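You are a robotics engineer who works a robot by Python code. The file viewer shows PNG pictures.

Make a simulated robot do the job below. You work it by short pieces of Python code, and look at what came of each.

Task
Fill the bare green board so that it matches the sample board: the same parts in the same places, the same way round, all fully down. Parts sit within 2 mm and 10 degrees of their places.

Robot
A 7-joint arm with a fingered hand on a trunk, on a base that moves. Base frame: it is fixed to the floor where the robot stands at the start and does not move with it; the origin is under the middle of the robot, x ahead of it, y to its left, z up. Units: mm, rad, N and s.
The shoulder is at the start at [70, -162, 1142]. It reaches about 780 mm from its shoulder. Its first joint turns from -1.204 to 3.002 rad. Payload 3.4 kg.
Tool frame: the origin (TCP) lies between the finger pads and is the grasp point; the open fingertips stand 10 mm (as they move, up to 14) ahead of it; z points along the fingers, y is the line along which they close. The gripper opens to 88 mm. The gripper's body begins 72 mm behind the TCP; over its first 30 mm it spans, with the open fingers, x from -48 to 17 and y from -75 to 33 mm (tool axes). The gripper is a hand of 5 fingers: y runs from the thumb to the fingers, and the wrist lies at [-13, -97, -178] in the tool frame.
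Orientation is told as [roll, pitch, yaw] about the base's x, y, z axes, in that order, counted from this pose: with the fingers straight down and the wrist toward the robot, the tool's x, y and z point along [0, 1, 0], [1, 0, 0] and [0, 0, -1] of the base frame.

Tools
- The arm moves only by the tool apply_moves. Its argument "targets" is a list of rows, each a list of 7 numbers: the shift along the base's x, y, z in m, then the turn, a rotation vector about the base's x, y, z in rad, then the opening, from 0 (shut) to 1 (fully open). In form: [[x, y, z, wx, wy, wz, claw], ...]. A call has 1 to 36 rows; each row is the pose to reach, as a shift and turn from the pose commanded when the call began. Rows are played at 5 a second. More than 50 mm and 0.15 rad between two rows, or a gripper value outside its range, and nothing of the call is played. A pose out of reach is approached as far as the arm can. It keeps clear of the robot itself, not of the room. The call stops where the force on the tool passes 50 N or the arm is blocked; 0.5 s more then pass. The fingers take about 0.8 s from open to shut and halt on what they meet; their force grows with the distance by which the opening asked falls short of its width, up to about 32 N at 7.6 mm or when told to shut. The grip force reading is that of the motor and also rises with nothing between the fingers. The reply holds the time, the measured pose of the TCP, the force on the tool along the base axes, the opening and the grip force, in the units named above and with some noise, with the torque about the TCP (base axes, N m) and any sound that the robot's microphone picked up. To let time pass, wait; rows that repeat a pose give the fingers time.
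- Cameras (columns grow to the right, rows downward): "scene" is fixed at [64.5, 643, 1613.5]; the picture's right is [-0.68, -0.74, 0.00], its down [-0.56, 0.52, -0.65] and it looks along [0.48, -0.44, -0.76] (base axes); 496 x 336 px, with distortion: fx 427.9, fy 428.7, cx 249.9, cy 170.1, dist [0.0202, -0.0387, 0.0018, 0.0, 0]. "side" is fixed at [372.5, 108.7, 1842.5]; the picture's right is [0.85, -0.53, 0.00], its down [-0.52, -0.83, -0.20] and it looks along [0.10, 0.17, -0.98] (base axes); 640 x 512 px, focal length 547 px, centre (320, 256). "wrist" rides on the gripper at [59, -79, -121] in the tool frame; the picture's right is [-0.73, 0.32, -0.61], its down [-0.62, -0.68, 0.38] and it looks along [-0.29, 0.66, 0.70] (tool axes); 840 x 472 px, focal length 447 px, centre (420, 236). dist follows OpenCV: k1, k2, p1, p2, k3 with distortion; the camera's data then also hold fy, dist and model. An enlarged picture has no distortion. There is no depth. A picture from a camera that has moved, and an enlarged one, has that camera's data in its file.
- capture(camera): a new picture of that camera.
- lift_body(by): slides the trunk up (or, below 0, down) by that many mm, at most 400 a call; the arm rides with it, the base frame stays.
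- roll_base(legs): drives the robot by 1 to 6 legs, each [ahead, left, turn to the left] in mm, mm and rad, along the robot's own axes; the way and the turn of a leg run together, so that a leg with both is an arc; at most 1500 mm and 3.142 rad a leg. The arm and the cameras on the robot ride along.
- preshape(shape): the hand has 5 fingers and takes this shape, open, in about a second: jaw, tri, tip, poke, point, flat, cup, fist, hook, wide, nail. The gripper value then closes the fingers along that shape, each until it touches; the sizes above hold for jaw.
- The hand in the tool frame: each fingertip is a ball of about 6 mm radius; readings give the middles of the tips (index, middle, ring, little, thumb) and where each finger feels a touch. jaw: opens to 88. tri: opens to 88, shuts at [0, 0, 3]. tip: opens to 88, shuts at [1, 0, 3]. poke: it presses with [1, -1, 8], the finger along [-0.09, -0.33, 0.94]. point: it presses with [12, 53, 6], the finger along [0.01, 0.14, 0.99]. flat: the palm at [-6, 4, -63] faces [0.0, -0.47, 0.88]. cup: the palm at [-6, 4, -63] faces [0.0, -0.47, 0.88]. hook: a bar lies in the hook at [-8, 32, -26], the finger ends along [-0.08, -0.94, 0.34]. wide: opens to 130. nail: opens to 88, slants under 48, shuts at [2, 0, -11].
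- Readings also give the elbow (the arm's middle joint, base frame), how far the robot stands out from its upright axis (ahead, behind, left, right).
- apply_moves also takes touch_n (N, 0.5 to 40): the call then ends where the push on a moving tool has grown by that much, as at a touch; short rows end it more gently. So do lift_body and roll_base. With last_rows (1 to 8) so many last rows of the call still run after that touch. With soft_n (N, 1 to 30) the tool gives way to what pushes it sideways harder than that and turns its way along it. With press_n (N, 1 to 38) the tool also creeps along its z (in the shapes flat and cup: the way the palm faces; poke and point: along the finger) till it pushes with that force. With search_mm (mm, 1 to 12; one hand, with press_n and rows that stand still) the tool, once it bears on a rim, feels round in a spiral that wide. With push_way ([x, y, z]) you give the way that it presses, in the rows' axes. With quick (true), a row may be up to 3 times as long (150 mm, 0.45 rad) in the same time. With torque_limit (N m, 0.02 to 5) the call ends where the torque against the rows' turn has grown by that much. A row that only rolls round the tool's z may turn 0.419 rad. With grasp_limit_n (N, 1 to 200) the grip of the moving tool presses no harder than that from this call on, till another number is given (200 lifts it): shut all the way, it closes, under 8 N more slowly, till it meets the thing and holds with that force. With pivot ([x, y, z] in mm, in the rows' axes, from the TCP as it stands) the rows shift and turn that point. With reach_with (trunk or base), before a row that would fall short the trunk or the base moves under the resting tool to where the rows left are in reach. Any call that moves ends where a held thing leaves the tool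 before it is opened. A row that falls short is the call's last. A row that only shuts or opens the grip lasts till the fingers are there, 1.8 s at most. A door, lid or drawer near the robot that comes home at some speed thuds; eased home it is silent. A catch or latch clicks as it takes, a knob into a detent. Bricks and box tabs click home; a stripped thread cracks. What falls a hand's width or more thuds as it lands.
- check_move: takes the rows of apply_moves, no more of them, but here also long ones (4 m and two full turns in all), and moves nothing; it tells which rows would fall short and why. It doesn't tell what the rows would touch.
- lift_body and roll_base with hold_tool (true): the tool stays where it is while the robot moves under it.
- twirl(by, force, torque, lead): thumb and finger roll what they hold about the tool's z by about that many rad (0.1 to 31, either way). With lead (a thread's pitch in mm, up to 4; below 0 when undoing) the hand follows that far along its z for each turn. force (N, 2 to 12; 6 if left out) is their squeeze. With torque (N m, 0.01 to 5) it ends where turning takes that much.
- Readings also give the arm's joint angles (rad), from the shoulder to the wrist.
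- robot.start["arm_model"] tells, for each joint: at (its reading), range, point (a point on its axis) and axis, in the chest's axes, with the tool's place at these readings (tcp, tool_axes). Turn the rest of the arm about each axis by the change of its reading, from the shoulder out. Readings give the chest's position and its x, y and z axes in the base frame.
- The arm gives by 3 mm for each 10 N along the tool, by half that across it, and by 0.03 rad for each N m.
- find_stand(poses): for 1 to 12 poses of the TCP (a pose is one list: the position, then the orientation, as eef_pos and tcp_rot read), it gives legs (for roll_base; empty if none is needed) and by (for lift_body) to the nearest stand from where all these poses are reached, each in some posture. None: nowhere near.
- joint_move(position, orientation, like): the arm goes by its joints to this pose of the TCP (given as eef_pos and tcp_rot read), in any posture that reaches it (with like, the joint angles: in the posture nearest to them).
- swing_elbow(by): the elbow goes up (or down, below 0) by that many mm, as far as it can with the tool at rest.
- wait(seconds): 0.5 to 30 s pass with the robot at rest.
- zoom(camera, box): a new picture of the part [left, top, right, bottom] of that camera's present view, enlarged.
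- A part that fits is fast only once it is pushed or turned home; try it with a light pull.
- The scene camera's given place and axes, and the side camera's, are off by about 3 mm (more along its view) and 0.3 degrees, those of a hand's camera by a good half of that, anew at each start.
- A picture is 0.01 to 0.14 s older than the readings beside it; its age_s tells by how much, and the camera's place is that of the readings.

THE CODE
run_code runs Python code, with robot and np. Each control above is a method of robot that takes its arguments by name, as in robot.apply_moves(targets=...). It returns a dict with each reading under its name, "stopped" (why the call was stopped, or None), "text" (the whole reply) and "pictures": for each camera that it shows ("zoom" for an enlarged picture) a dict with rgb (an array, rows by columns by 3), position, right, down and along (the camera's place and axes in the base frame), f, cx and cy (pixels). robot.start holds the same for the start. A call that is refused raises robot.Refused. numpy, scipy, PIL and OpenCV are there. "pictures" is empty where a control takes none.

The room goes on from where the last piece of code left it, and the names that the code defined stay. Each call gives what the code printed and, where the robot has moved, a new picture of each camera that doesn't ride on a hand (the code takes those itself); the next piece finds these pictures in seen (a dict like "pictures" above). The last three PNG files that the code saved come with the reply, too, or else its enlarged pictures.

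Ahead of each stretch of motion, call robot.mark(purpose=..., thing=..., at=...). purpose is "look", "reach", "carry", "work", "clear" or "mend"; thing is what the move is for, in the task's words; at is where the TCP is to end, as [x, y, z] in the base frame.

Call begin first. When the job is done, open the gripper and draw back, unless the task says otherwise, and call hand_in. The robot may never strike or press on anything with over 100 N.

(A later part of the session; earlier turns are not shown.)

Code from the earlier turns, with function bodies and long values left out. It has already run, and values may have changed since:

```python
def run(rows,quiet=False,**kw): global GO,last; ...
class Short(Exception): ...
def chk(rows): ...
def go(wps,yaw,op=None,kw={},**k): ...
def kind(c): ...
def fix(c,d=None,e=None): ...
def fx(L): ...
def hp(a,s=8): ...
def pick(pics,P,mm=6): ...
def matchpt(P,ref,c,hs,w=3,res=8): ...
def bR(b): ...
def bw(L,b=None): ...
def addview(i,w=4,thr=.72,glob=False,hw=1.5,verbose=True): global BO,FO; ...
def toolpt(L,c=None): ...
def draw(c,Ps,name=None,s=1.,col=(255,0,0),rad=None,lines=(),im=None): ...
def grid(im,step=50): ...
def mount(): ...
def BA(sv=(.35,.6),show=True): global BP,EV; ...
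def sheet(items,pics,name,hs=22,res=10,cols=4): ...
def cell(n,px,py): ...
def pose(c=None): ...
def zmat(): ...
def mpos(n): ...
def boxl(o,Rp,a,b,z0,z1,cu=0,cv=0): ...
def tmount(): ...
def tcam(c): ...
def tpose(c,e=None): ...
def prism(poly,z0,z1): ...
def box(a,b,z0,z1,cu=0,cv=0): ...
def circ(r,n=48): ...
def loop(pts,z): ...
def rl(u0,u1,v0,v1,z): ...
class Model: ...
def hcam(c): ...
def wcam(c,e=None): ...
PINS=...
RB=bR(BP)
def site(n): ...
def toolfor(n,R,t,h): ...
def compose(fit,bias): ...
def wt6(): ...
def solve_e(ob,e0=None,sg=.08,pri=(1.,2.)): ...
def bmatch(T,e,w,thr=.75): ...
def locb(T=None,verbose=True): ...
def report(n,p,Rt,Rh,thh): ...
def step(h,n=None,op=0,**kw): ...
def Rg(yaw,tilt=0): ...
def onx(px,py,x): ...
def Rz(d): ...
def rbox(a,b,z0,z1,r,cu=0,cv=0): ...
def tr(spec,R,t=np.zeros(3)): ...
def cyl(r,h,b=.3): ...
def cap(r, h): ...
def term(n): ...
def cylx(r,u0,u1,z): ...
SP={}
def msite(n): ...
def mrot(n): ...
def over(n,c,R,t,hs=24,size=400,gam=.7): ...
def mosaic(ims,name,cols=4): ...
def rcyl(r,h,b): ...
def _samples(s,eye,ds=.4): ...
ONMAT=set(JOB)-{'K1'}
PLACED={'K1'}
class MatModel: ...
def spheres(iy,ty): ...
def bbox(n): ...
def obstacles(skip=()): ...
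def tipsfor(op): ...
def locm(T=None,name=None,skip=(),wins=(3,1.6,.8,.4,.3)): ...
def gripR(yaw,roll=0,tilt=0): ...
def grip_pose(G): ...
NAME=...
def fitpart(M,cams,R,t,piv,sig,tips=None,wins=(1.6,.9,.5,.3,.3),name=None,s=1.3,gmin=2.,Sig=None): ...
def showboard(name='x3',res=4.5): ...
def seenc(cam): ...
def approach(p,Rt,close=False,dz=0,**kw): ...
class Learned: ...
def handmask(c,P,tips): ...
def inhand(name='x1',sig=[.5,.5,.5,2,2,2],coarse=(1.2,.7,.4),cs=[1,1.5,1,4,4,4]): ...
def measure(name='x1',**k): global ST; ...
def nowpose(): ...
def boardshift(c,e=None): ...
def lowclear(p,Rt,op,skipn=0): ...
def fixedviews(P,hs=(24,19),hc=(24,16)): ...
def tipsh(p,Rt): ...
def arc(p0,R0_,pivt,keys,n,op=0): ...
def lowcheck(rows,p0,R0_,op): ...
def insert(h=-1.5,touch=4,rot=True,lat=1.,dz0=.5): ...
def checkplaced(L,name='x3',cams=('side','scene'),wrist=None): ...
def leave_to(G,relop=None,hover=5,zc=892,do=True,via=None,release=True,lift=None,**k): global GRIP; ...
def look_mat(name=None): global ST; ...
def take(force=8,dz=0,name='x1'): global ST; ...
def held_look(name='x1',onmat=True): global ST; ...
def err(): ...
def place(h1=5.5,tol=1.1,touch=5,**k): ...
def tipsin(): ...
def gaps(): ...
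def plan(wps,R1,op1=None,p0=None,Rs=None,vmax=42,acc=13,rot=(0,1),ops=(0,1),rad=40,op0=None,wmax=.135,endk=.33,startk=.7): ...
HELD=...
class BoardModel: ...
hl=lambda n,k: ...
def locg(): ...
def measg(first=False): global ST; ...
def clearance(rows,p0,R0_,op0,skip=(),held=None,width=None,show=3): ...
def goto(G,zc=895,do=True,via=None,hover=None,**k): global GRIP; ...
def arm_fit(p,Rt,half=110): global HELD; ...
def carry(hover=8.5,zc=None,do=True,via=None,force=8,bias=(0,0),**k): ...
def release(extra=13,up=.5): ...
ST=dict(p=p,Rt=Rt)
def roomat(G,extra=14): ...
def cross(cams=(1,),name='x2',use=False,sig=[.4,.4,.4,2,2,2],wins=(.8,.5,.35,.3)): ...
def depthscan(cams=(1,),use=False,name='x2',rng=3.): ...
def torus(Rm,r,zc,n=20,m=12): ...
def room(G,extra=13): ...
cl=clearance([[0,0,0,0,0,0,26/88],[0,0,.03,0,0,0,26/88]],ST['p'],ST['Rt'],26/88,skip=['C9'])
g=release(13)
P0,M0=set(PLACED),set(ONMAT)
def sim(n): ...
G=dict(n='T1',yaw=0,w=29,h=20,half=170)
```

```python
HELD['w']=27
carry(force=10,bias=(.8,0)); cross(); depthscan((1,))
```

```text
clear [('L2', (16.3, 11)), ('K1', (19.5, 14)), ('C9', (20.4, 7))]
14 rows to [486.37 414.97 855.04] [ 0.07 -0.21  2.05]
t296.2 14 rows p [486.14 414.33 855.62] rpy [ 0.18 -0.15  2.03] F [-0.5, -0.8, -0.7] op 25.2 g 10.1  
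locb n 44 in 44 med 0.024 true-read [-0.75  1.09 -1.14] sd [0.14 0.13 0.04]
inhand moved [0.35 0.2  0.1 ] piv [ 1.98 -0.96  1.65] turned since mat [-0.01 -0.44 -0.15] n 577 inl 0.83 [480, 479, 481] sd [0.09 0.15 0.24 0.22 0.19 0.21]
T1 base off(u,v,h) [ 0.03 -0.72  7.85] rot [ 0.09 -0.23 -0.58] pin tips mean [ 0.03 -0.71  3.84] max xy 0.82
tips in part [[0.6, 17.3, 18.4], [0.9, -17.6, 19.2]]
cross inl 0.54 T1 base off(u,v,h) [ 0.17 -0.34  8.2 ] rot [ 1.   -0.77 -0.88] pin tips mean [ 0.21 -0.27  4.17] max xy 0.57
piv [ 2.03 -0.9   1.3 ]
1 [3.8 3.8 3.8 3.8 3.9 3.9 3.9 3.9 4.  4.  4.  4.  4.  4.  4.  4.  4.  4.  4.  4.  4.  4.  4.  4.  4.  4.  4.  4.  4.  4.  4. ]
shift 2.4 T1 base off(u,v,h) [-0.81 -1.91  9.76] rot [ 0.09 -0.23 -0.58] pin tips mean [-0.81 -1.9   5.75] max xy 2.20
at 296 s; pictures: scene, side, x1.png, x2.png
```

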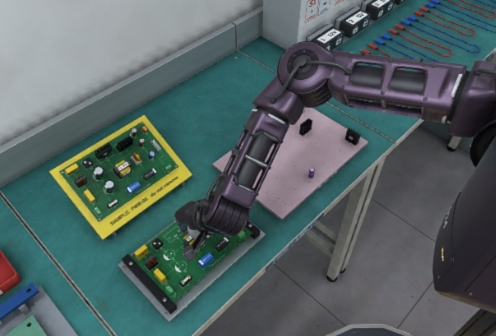

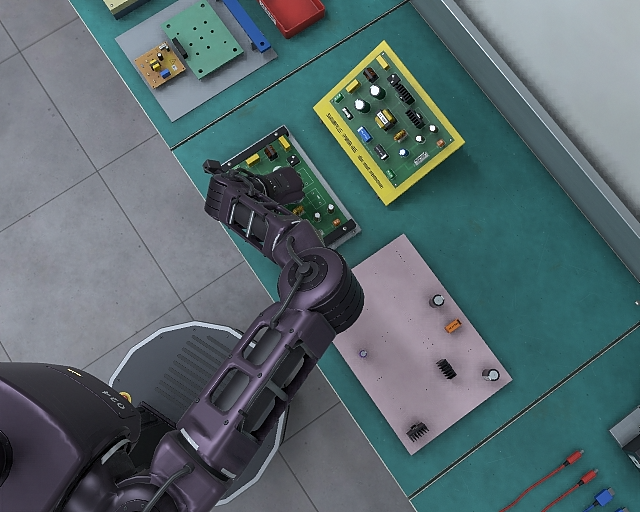

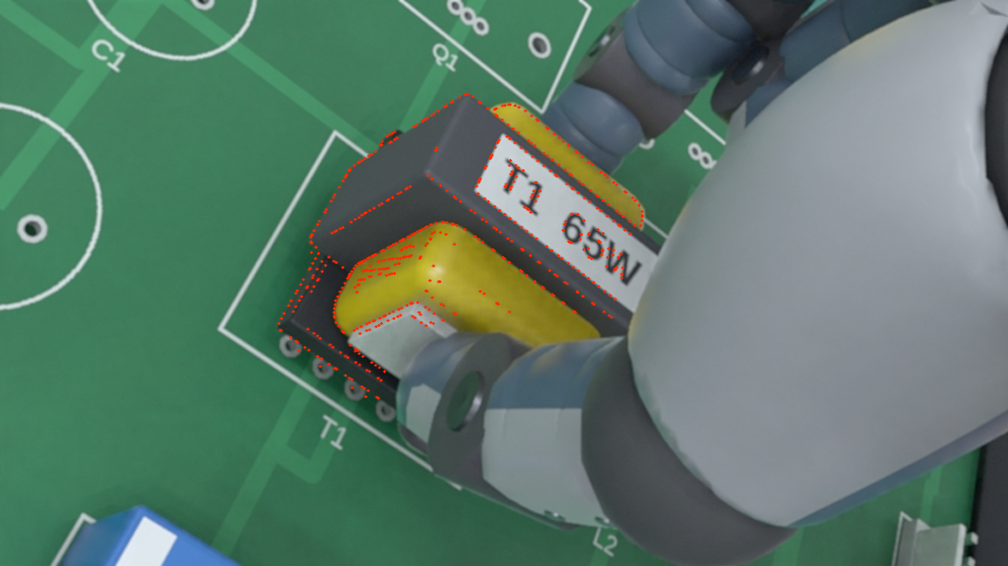

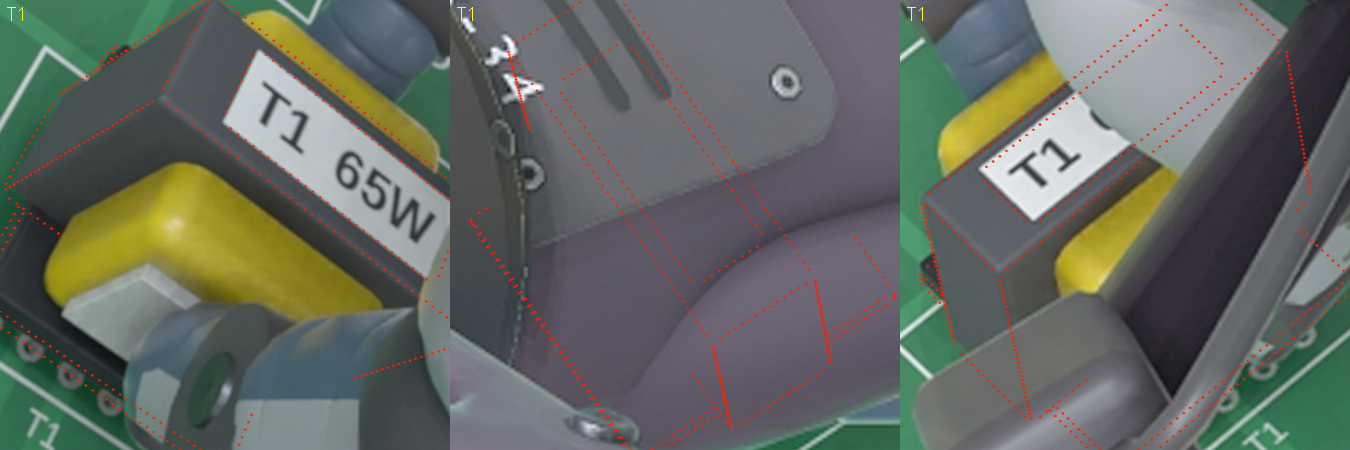

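```python
place(); cross()
```

```text
t296.9 2 rows p [488.34 414.62 852.54] rpy [0.06 0.   2.56] F [0.2, -0.5, -0.5] op 25.2 g 9.8  
locb n 46 in 46 med 0.023 true-read [-1.55  0.93  0.25] sd [0.13 0.13 0.05]
inhand moved [-0.02  0.02  0.05] piv [ 1.96 -0.94  1.69] turned since mat [ 0.04 -0.42 -0.16] n 572 inl 0.80 [460, 460, 460] sd [0.09 0.16 0.25 0.24 0.19 0.21]
T1 base off(u,v,h) [-0.01  0.64  6.11] rot [-0.05 -0.22 -0.1 ] pin tips mean [-0.    0.64  2.11] max xy 0.66
t298.4 5 rows p [486.57 416.59 850.99] rpy [ 0.43 -0.17  2.89] F [1.0, 0.5, 1.4] op 24.9 g 10.8 STOP stopped in row 5: the force on the tool changed by as much as was asked; the commanded pose now lies on the row's line, as far along as the tool got
locb n 40 in 40 med 0.023 true-read [-1.02  0.14 -0.74] sd [0.14 0.15 0.05]
inhand moved [-0.1   0.18 -0.27] piv [ 1.87 -0.76  1.43] turned since mat [ 0.16 -0.26 -0.25] n 572 inl 0.81 [462, 465, 465] sd [0.09 0.16 0.25 0.22 0.19 0.23]
T1 base off(u,v,h) [-1.3  -0.37  3.84] rot [-0.06  0.2   0.33] pin tips mean [-1.31 -0.37 -0.16] max xy 1.45
cross inl 0.50 T1 base off(u,v,h) [-1.12  0.06  4.14] rot [ 0.88 -0.5  -0.21] pin tips mean [-1.09  0.12  0.12] max xy 1.14
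piv [ 1.93 -0.65  1.14]
at 298 s; pictures: scene, side, x1.png, x2.png
```

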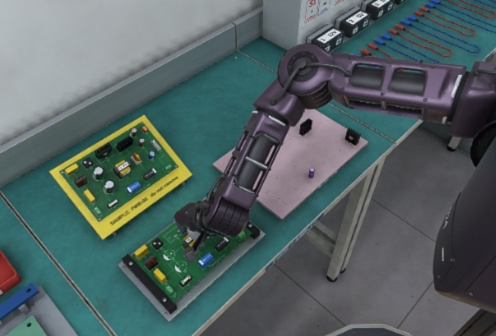

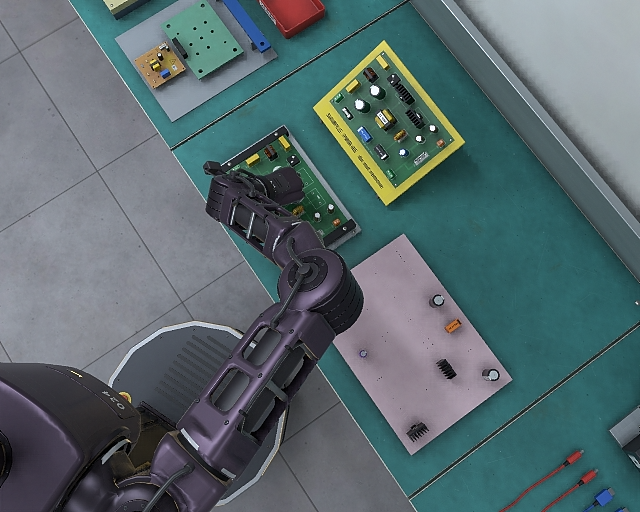

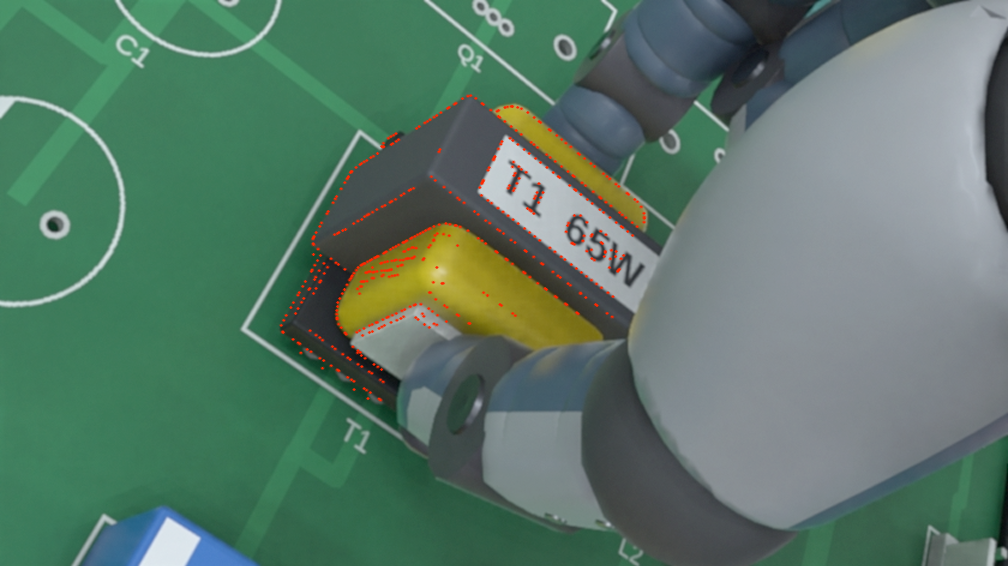

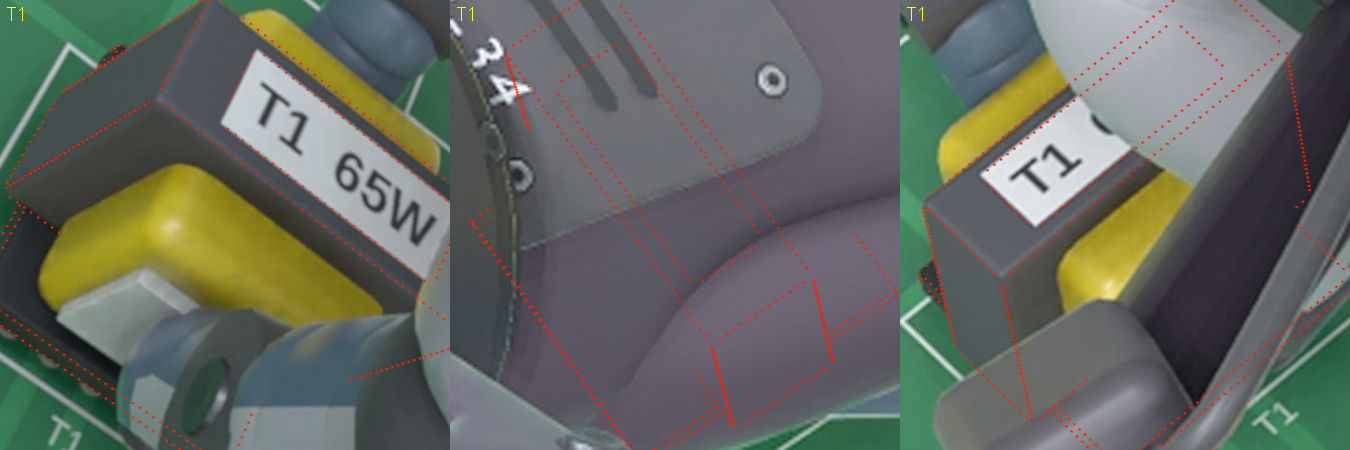

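```python
insert(-2,5,dz0=-.4,lat=.9); measure()
```

```text
t299.6 4 rows p [484.86 414.95 846.12] rpy [ 0.44 -0.05  2.29] F [1.8, 1.1, 3.5] op 24.9 g 10.3  
locb n 40 in 40 med 0.024 true-read [ 0.72  0.06 -0.17] sd [0.13 0.14 0.05]
inhand moved [ 0.18  0.16 -0.19] piv [ 2.04 -0.59  1.24] turned since mat [ 0.14 -0.3  -0.41] n 573 inl 0.80 [456, 457, 458] sd [0.1  0.17 0.26 0.25 0.2  0.23]
T1 base off(u,v,h) [ 0.25 -0.25 -0.27] rot [-0.08  0.18  0.01] pin tips mean [ 0.24 -0.26 -4.27] max xy 0.35
at 300 s; pictures: scene, side, x1.png
```

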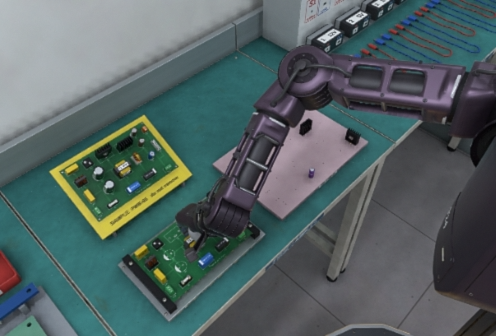

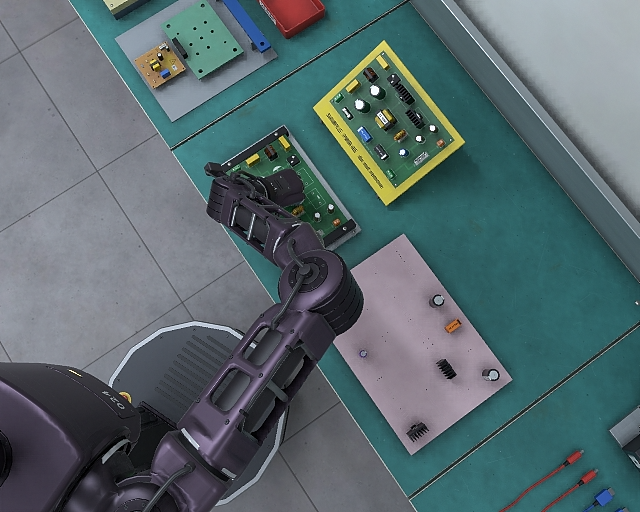

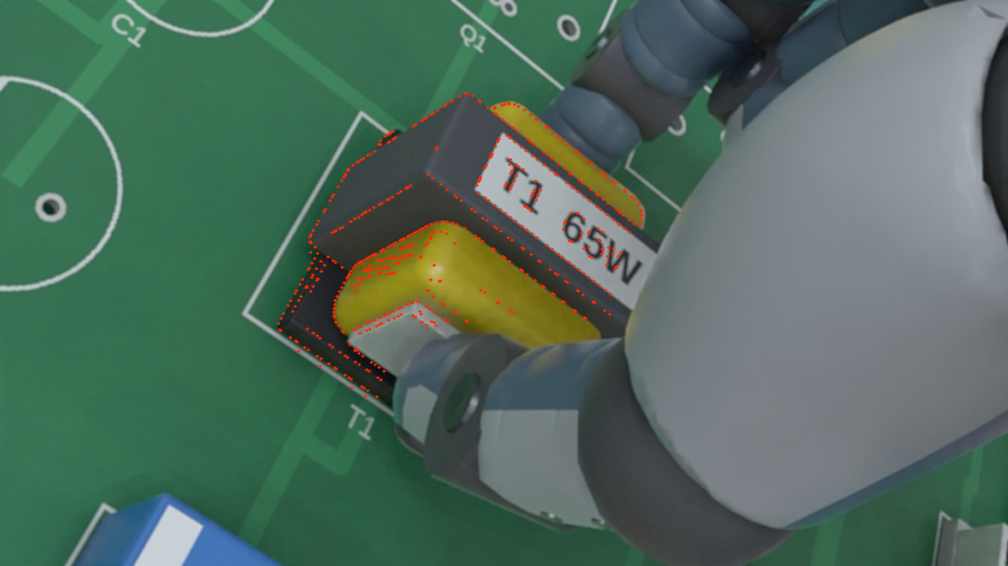

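```python
g=release(16); assert g>1.5
G=dict(n='Q1',yaw=0,w=34,h=27.5,at=(0,3.5),half=170)
goto(G,zc=905)
```

```text
released: op 43.6 gaps index 8.3 thumb 7.9 touch None F [0.8, 0.1, 1.1]
clear [('K1', (7.2, 1)), ('L2', (19.3, 1)), ('K2', (20.4, 1))]
at grip clear [('D5@mat', (71.2, 1))]
t306.8 21 rows p [458.58 -79.81 853.03] rpy [ 0.06 -0.2   2.88] F [-0.8, 0.6, -1.0] op 45.3 g 0.1  
locm n 1481 inl 0.55 true-read [0.67 0.5  0.07] sd [0.1  0.21 0.14]
to go (tool) [-0.98  0.93 11.87] [-0.08  0.15 -0.01]
model vs map [-0.34  0.13  0.28] n 970 inl 0.58
at 307 s; pictures: scene, side, x2.png
```

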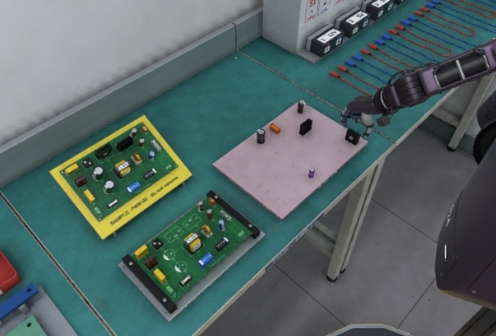

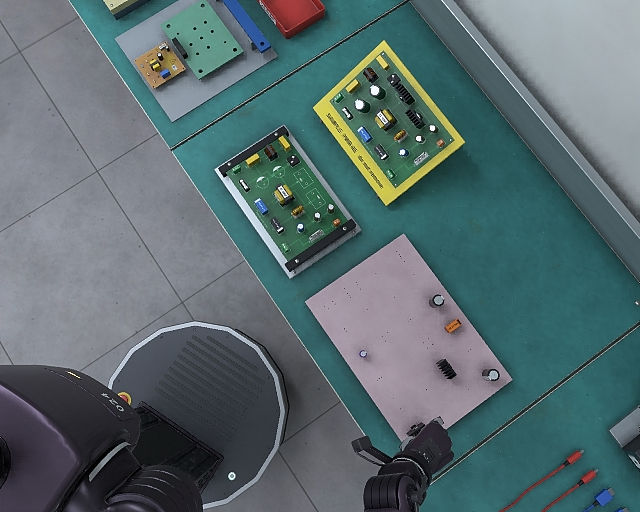

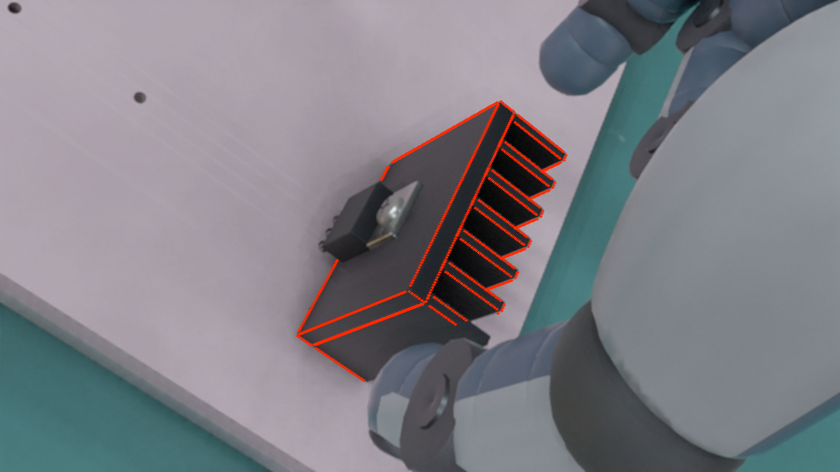

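```python
take(force=9)
```

```text
t309.3 5 rows p [460.83 -81.86 841.12] rpy [-0.14  0.01  2.86] F [0.1, 0.6, 0.3] op 32.2 g 8.4  
locm n 1087 inl 0.51 true-read [-0.67  0.93 -0.71] sd [0.17 0.24 0.27]
inhand moved [-0.11  0.21 -0.11] piv [ 0.88 -0.65  1.47] turned since mat [ 0.16  0.09 -0.84] n 728 inl 0.78 [567, 568, 568] sd [0.08 0.13 0.19 0.17 0.12 0.12]
tips in part [[-20.7, 4.8, 25.6], [20.4, 4.7, 27.4]] touch in part [[-17.8, 4.8, 26.2], [16.0, 3.9, 26.6]]
at 309 s; pictures: scene, side, x1.png
```

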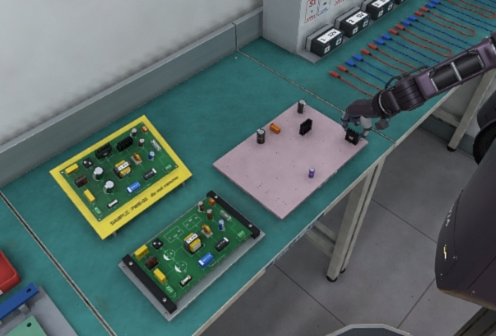

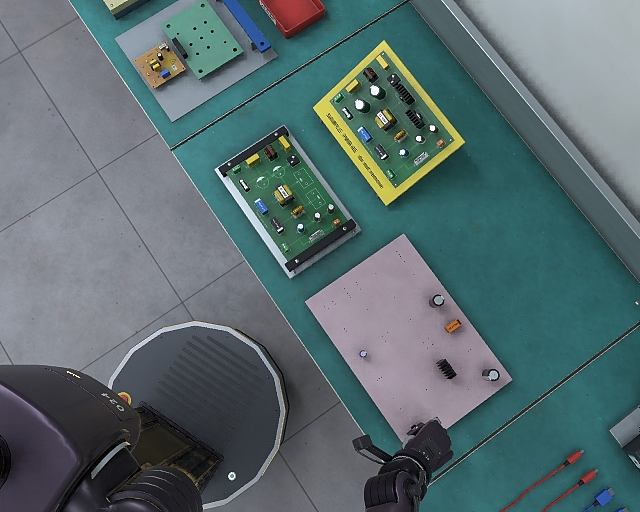

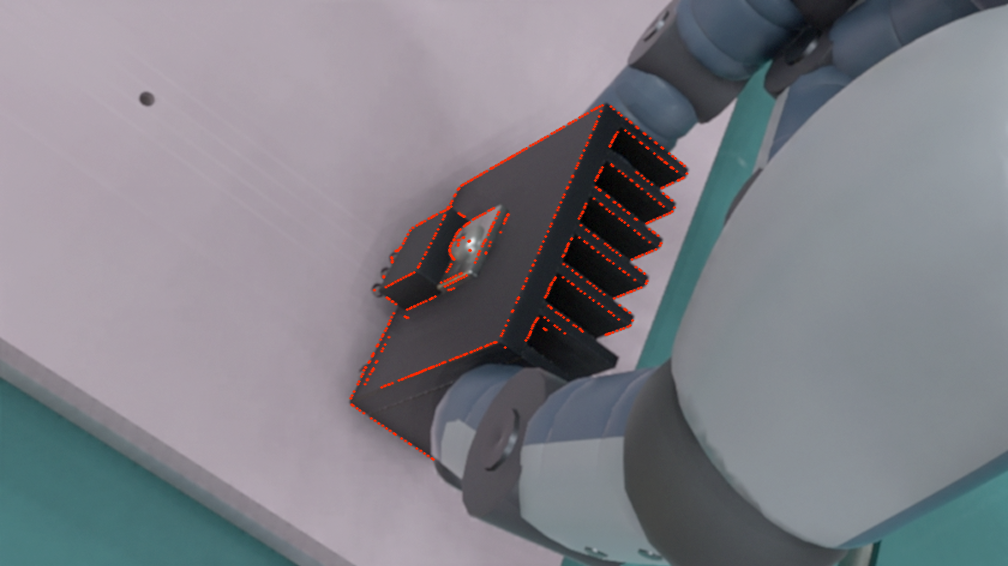

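```python
carry(force=9,hover=9,bias=(.5,0)); cross(); depthscan((1,))
```

```text
clear [('BR1', (14.2, 22)), ('C8', (21.2, 15)), ('C7', (25.8, 15))]
22 rows to [540.94 430.17 862.97] [-0.09 -0.16 91.86]
t314.8 22 rows p [542.88 430.19 862.33] rpy [-0.2  -0.23 92.08] F [1.0, 0.7, -0.4] op 30.3 g 9.3  
locb n 50 in 49 med 0.018 true-read [-0.94 -0.01  0.38] sd [0.11 0.11 0.05]
inhand moved [-0.96 -0.59  0.05] piv [-0.08 -1.24  1.52] turned since mat [-0.39 -0.88 -0.14] n 704 inl 0.78 [290, 546, 546] sd [0.1  0.15 0.22 0.22 0.14 0.17]
Q1 base off(u,v,h) [0.79 2.47 8.63] rot [ 1.06  0.68 -0.51] pin tips mean [0.71 2.55 4.56] max xy 2.75
tips in part [[-21.0, 4.2, 25.7], [21.0, 3.4, 26.8]]
cross inl 0.63 Q1 base off(u,v,h) [0.78 2.55 8.63] rot [ 1.03  0.77 -0.38] pin tips mean [0.7  2.62 4.55] max xy 2.79
piv [-0.18 -1.27  1.53]
1 [2.8 2.8 2.9 3.  3.2 3.2 3.3 3.3 3.3 3.5 4.1 4.7 5.2 5.4 5.5 5.4 5.3 5.  4.6 4.  3.6 3.5 3.5 3.5 3.5 3.5 3.5 3.4 3.2 3.  2.8]
shift -0.2 Q1 base off(u,v,h) [0.7  2.54 8.47] rot [ 1.06  0.68 -0.51] pin tips mean [0.61 2.61 4.39] max xy 2.79
at 315 s; pictures: scene, side, x1.png, x2.png
```

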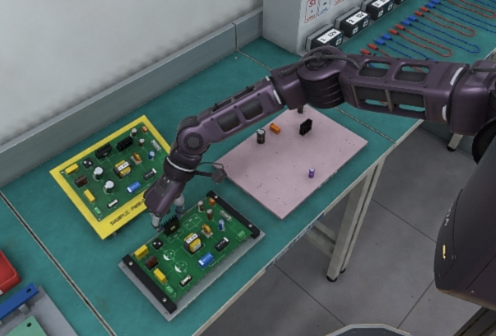

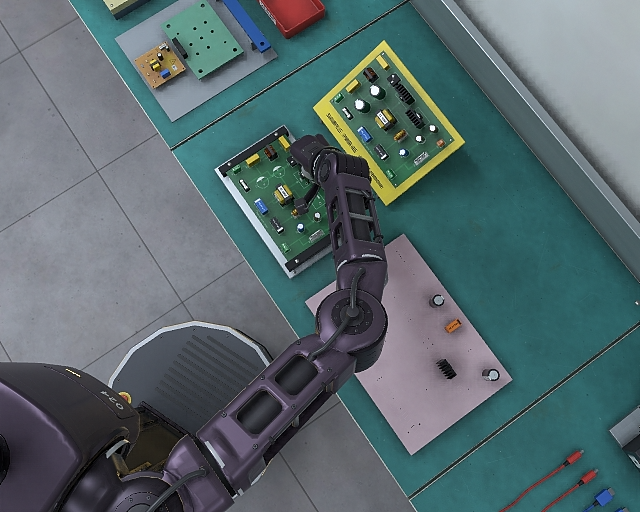

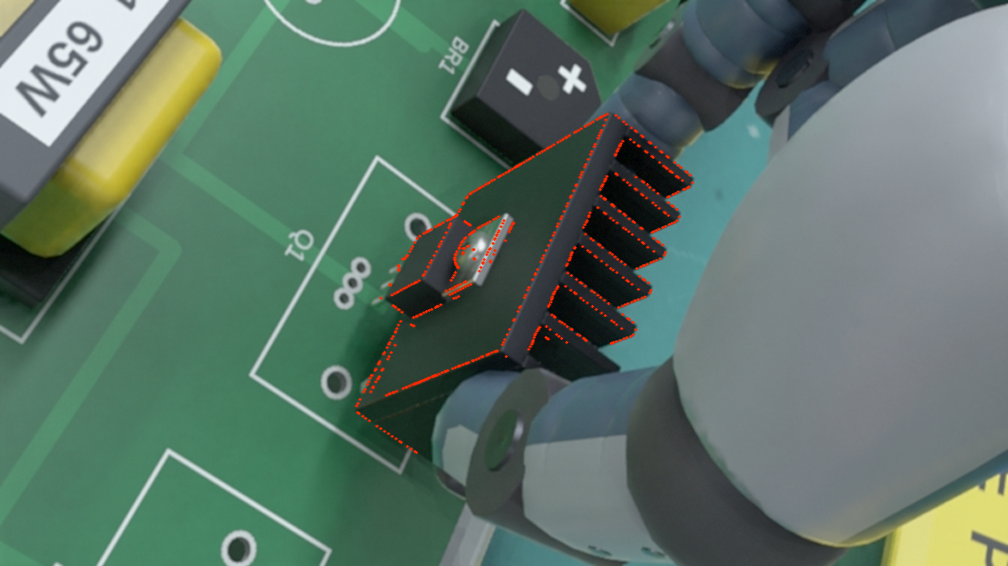

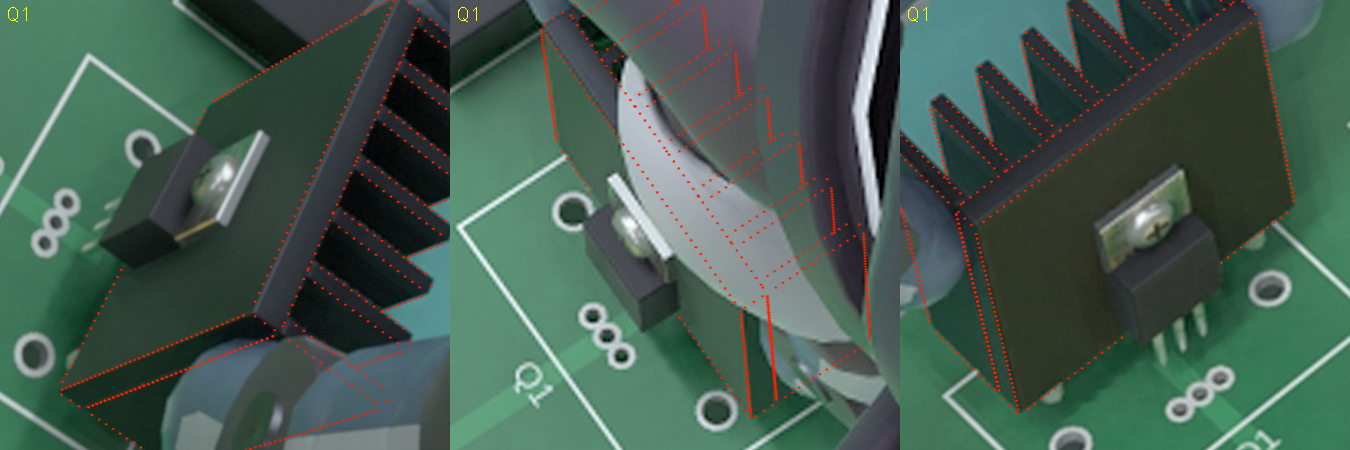

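```python
place()
```

```text
t315.5 2 rows p [539.55 430.77 861.11] rpy [ 0.74  0.39 92.58] F [0.0, 0.4, -0.3] op 30.3 g 8.9  
locb n 47 in 47 med 0.020 true-read [-0.39  1.27 -0.32] sd [0.12 0.12 0.05]
inhand moved [ 0.02 -0.07 -0.05] piv [-0.06 -1.31  1.47] turned since mat [-0.55 -0.91 -0.22] n 703 inl 0.82 [576, 577, 576] sd [0.1  0.15 0.22 0.23 0.13 0.12]
Q1 base off(u,v,h) [-0.87 -0.67  6.82] rot [0.2  0.23 0.1 ] pin tips mean [-0.87 -0.65  2.8 ] max xy 1.11
t317.2 6 rows p [541.05 431.23 853.88] rpy [ 1.14  0.63 92.7 ] F [-0.6, -0.4, 4.5] op 29.1 g 9.5  
locb n 45 in 45 med 0.022 true-read [-0.36 -0.21 -0.12] sd [0.11 0.11 0.05]
inhand moved [ 0.22  0.19 -0.35] piv [ 0.16 -1.12  1.12] turned since mat [-0.52 -0.81 -0.43] n 730 inl 0.83 [603, 607, 604] sd [0.11 0.16 0.23 0.24 0.14 0.13]
Q1 base off(u,v,h) [0.18 0.34 0.19] rot [-0.32 -0.06  0.27] pin tips mean [ 0.2   0.31 -3.79] max xy 0.42
at 317 s; pictures: scene, side, x1.png
```

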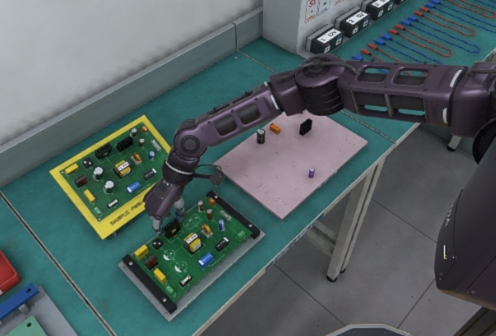

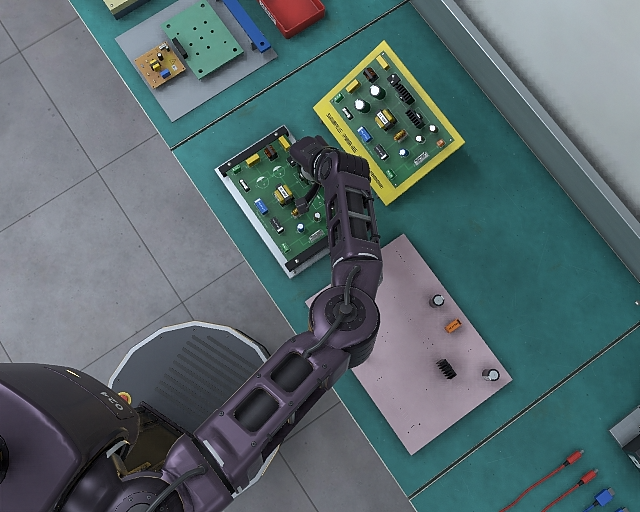

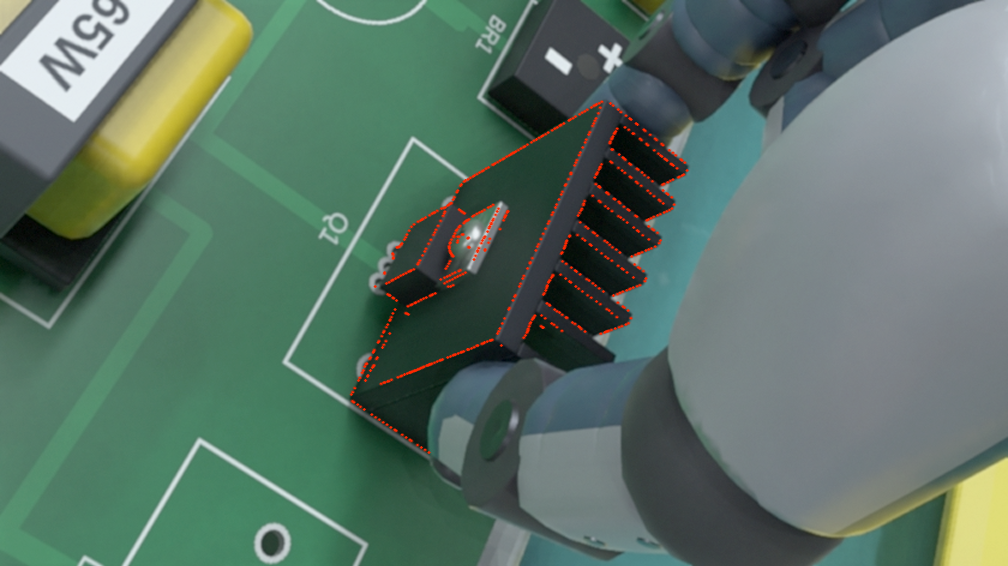

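```python
g=release(14); assert g>1.5
G=dict(n='D5',yaw=0,w=14,h=28,at=(0,-4),half=170)
goto(G,zc=905)
```

```text
released: op 48.5 gaps index 8.4 thumb 5.8 touch None F [-0.2, 0.3, 0.6]
clear [('BR1', (12.8, 1)), ('CX2', (27.4, 1)), ('L1', (31.3, 1))]
at grip clear [('C1@mat', (32.7, 1)), ('orange relay', (49.0, 1)), ('C2@mat', (93.8, 1))]
t324.3 22 rows p [565.76 -18.66 852.45] rpy [ 0.04 -0.07  2.53] F [0.7, -0.2, 0.2] op 26.7 g 0.1  
locm n 942 inl 0.58 true-read [ 0.    0.25 -0.23] sd [0.19 0.25 0.17]
to go (tool) [ 0.86 -0.41 10.5 ] [-0.06  0.1   0.28]
model vs map [-0.06  0.49  0.45] n 1517 inl 0.49
at 324 s; pictures: scene, side, x2.png
```

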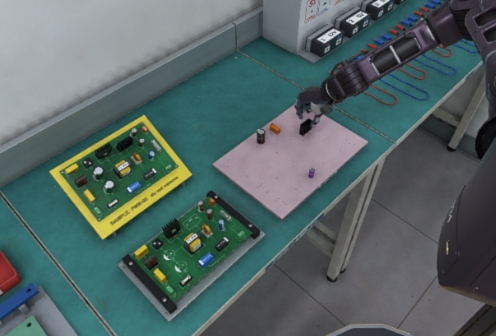

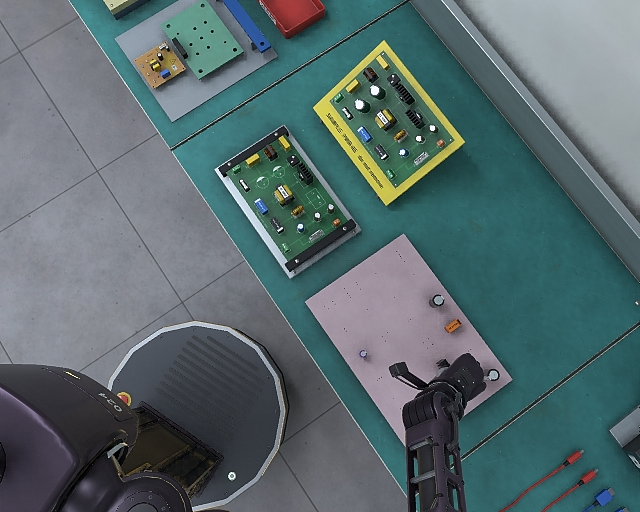

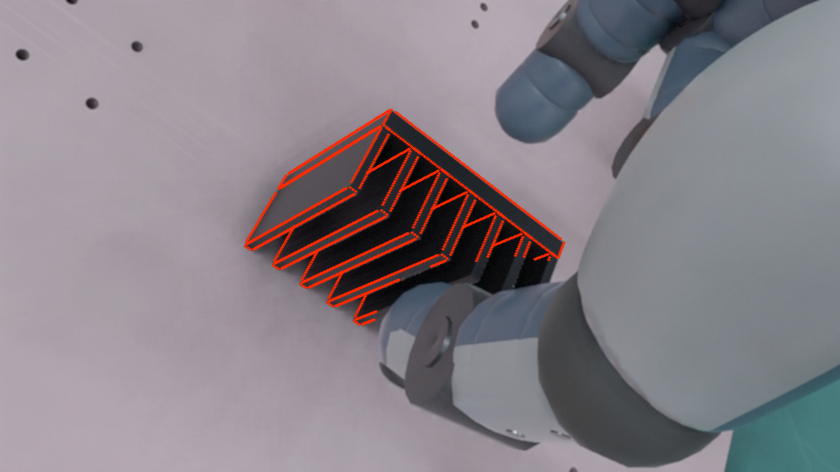

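```python
take(force=9,dz=.7)
```

```text
t326.7 5 rows p [563.87 -19.13 844.71] rpy [-0.26  0.26  3.  ] F [0.5, -0.5, -0.4] op 15.9 g 9.4  
locm n 222 inl 0.87 true-read [-0.39  0.15 -1.08] sd [0.24 0.29 0.2 ]
inhand moved [ 0.17 -1.06  0.23] piv [ 1.81 -0.11  4.53] turned since mat [-2.3  -0.07 -0.44] n 565 inl 0.82 [463, 463, 463] sd [0.12 0.22 0.31 0.25 0.16 0.19]
tips in part [[0.6, 5.9, 29.4], [0.7, -15.5, 32.2]] touch in part [[0.9, 2.7, 28.6], [1.4, -10.5, 31.9]]
at 327 s; pictures: scene, side, x1.png
```

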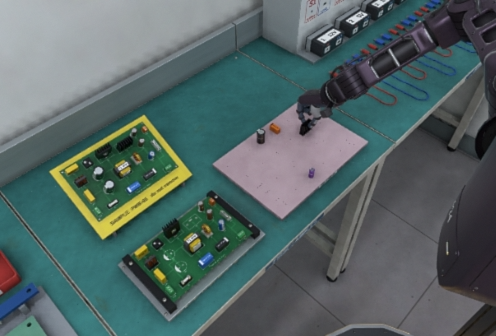

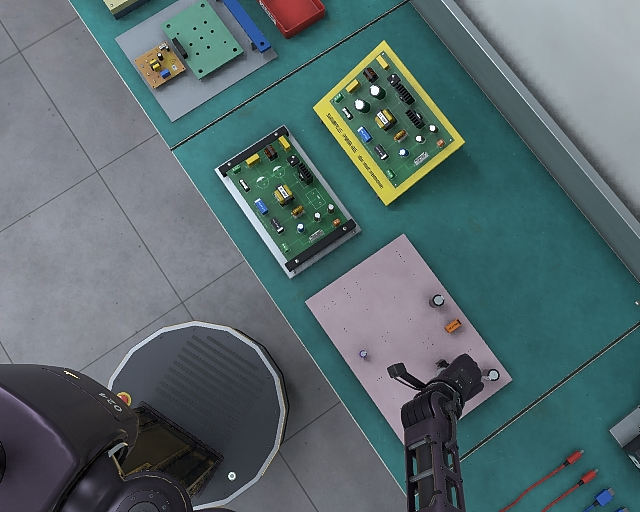

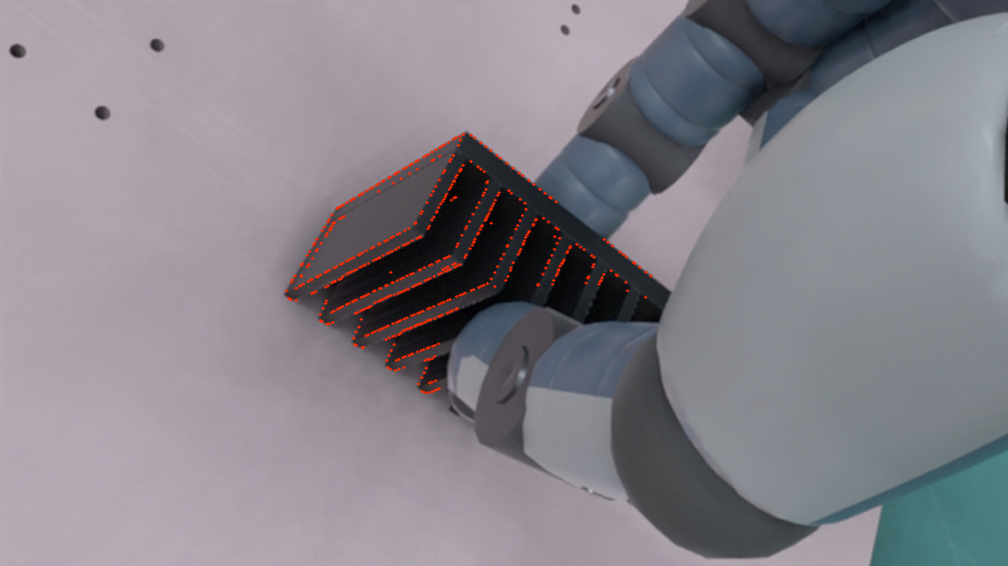

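```python
robot.mark(purpose='mend',thing=NAME['D5'],at=[float(x) for x in ST['p']-[0,0,4]])
d=RB@np.array([-.5,.3,-3.8])/1000
run([[0,0,0,0,0,0,23/88],[*map(float,d),0,0,0,23/88],[*map(float,d),0,0,0,19/88],[*map(float,d),0,0,0,0]],grasp_limit_n=9)
held_look()
```

```text
t329.1 4 rows p [564.34 -18.92 840.54] rpy [-0.3   0.34  2.94] F [-0.2, 0.6, 0.0] op 14.7 g 8.9  
locm n 193 inl 0.91 true-read [ 0.09  1.01 -1.23] sd [0.24 0.29 0.21]
inhand moved [ 0.4   0.35 -0.34] piv [ 1.01  0.28 -0.36] turned since mat [ 0.19 -0.9  -1.59] n 531 inl 0.84 [445, 442, 445] sd [0.11 0.22 0.29 0.27 0.15 0.2 ]
tips in part [[0.3, 6.8, 25.1], [0.8, -15.3, 24.9]] touch in part [[-0.3, 2.8, 24.4], [-0.0, -11.8, 25.8]]
at 329 s; pictures: scene, side, x1.png
```

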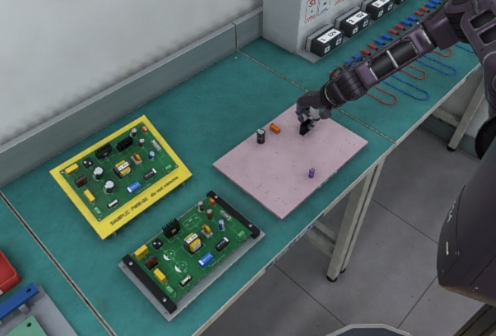

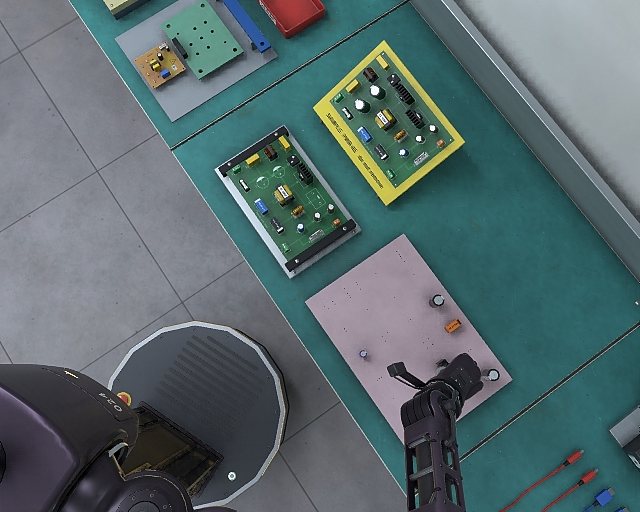

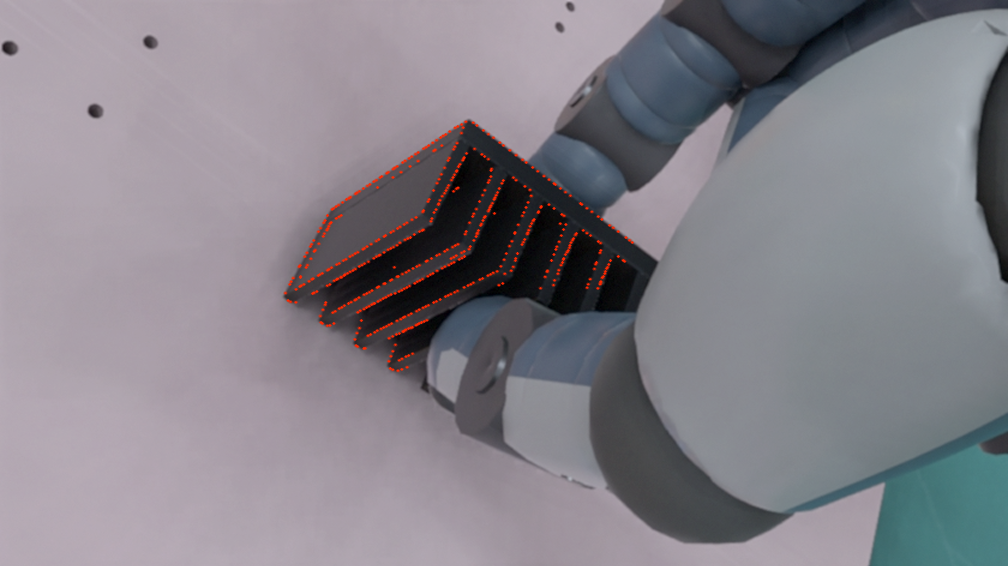

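```python
carry(force=9,hover=9,bias=(.5,0)); cross(); depthscan((1,))
```

```text
clear [('L2', (10.4, 19)), ('C7', (12.2, 19)), ('C8', (12.3, 19))]
19 rows to [530.67 380.02 861.62] [ 0.9  -0.18  1.11]
t333.4 19 rows p [532.71 380.37 862.06] rpy [ 1.17 -0.17  1.29] F [0.8, -0.3, -0.1] op 13.7 g 9.1  
locb n 28 in 28 med 0.024 true-read [-0.63  1.12 -0.28] sd [0.2  0.21 0.1 ]
inhand moved [-0.36 -0.16 -0.13] piv [ 0.66  0.12 -0.49] turned since mat [-0.34 -1.28 -1.33] n 513 inl 0.74 [378, 382, 381] sd [0.12 0.23 0.31 0.4  0.19 0.23]
D5 base off(u,v,h) [-0.52  1.57  9.32] rot [ 0.52 -0.07 -0.05] pin tips mean [-0.51  1.6   5.35] max xy 1.69
tips in part [[-0.2, 7.0, 24.9], [0.4, -15.2, 24.9]]
cross inl 0.53 D5 base off(u,v,h) [-0.39  1.67  8.92] rot [ 0.2  -0.02 -0.42] pin tips mean [-0.36  1.68  4.93] max xy 1.82
piv [ 0.54  0.39 -0.11]
1 [2.8 2.8 2.8 2.8 2.8 2.8 2.8 2.8 2.8 2.8 2.8 2.8 2.8 2.8 2.8 2.8 2.8 2.8 2.8 2.8 2.8 2.8 2.8 2.8 2.8 2.8 2.8 2.8 2.8 2.8 2.8]
shift 1.8 D5 base off(u,v,h) [-1.12  0.66 10.75] rot [ 0.52 -0.07 -0.05] pin tips mean [-1.11  0.7   6.79] max xy 1.32
at 333 s; pictures: scene, side, x1.png, x2.png
```

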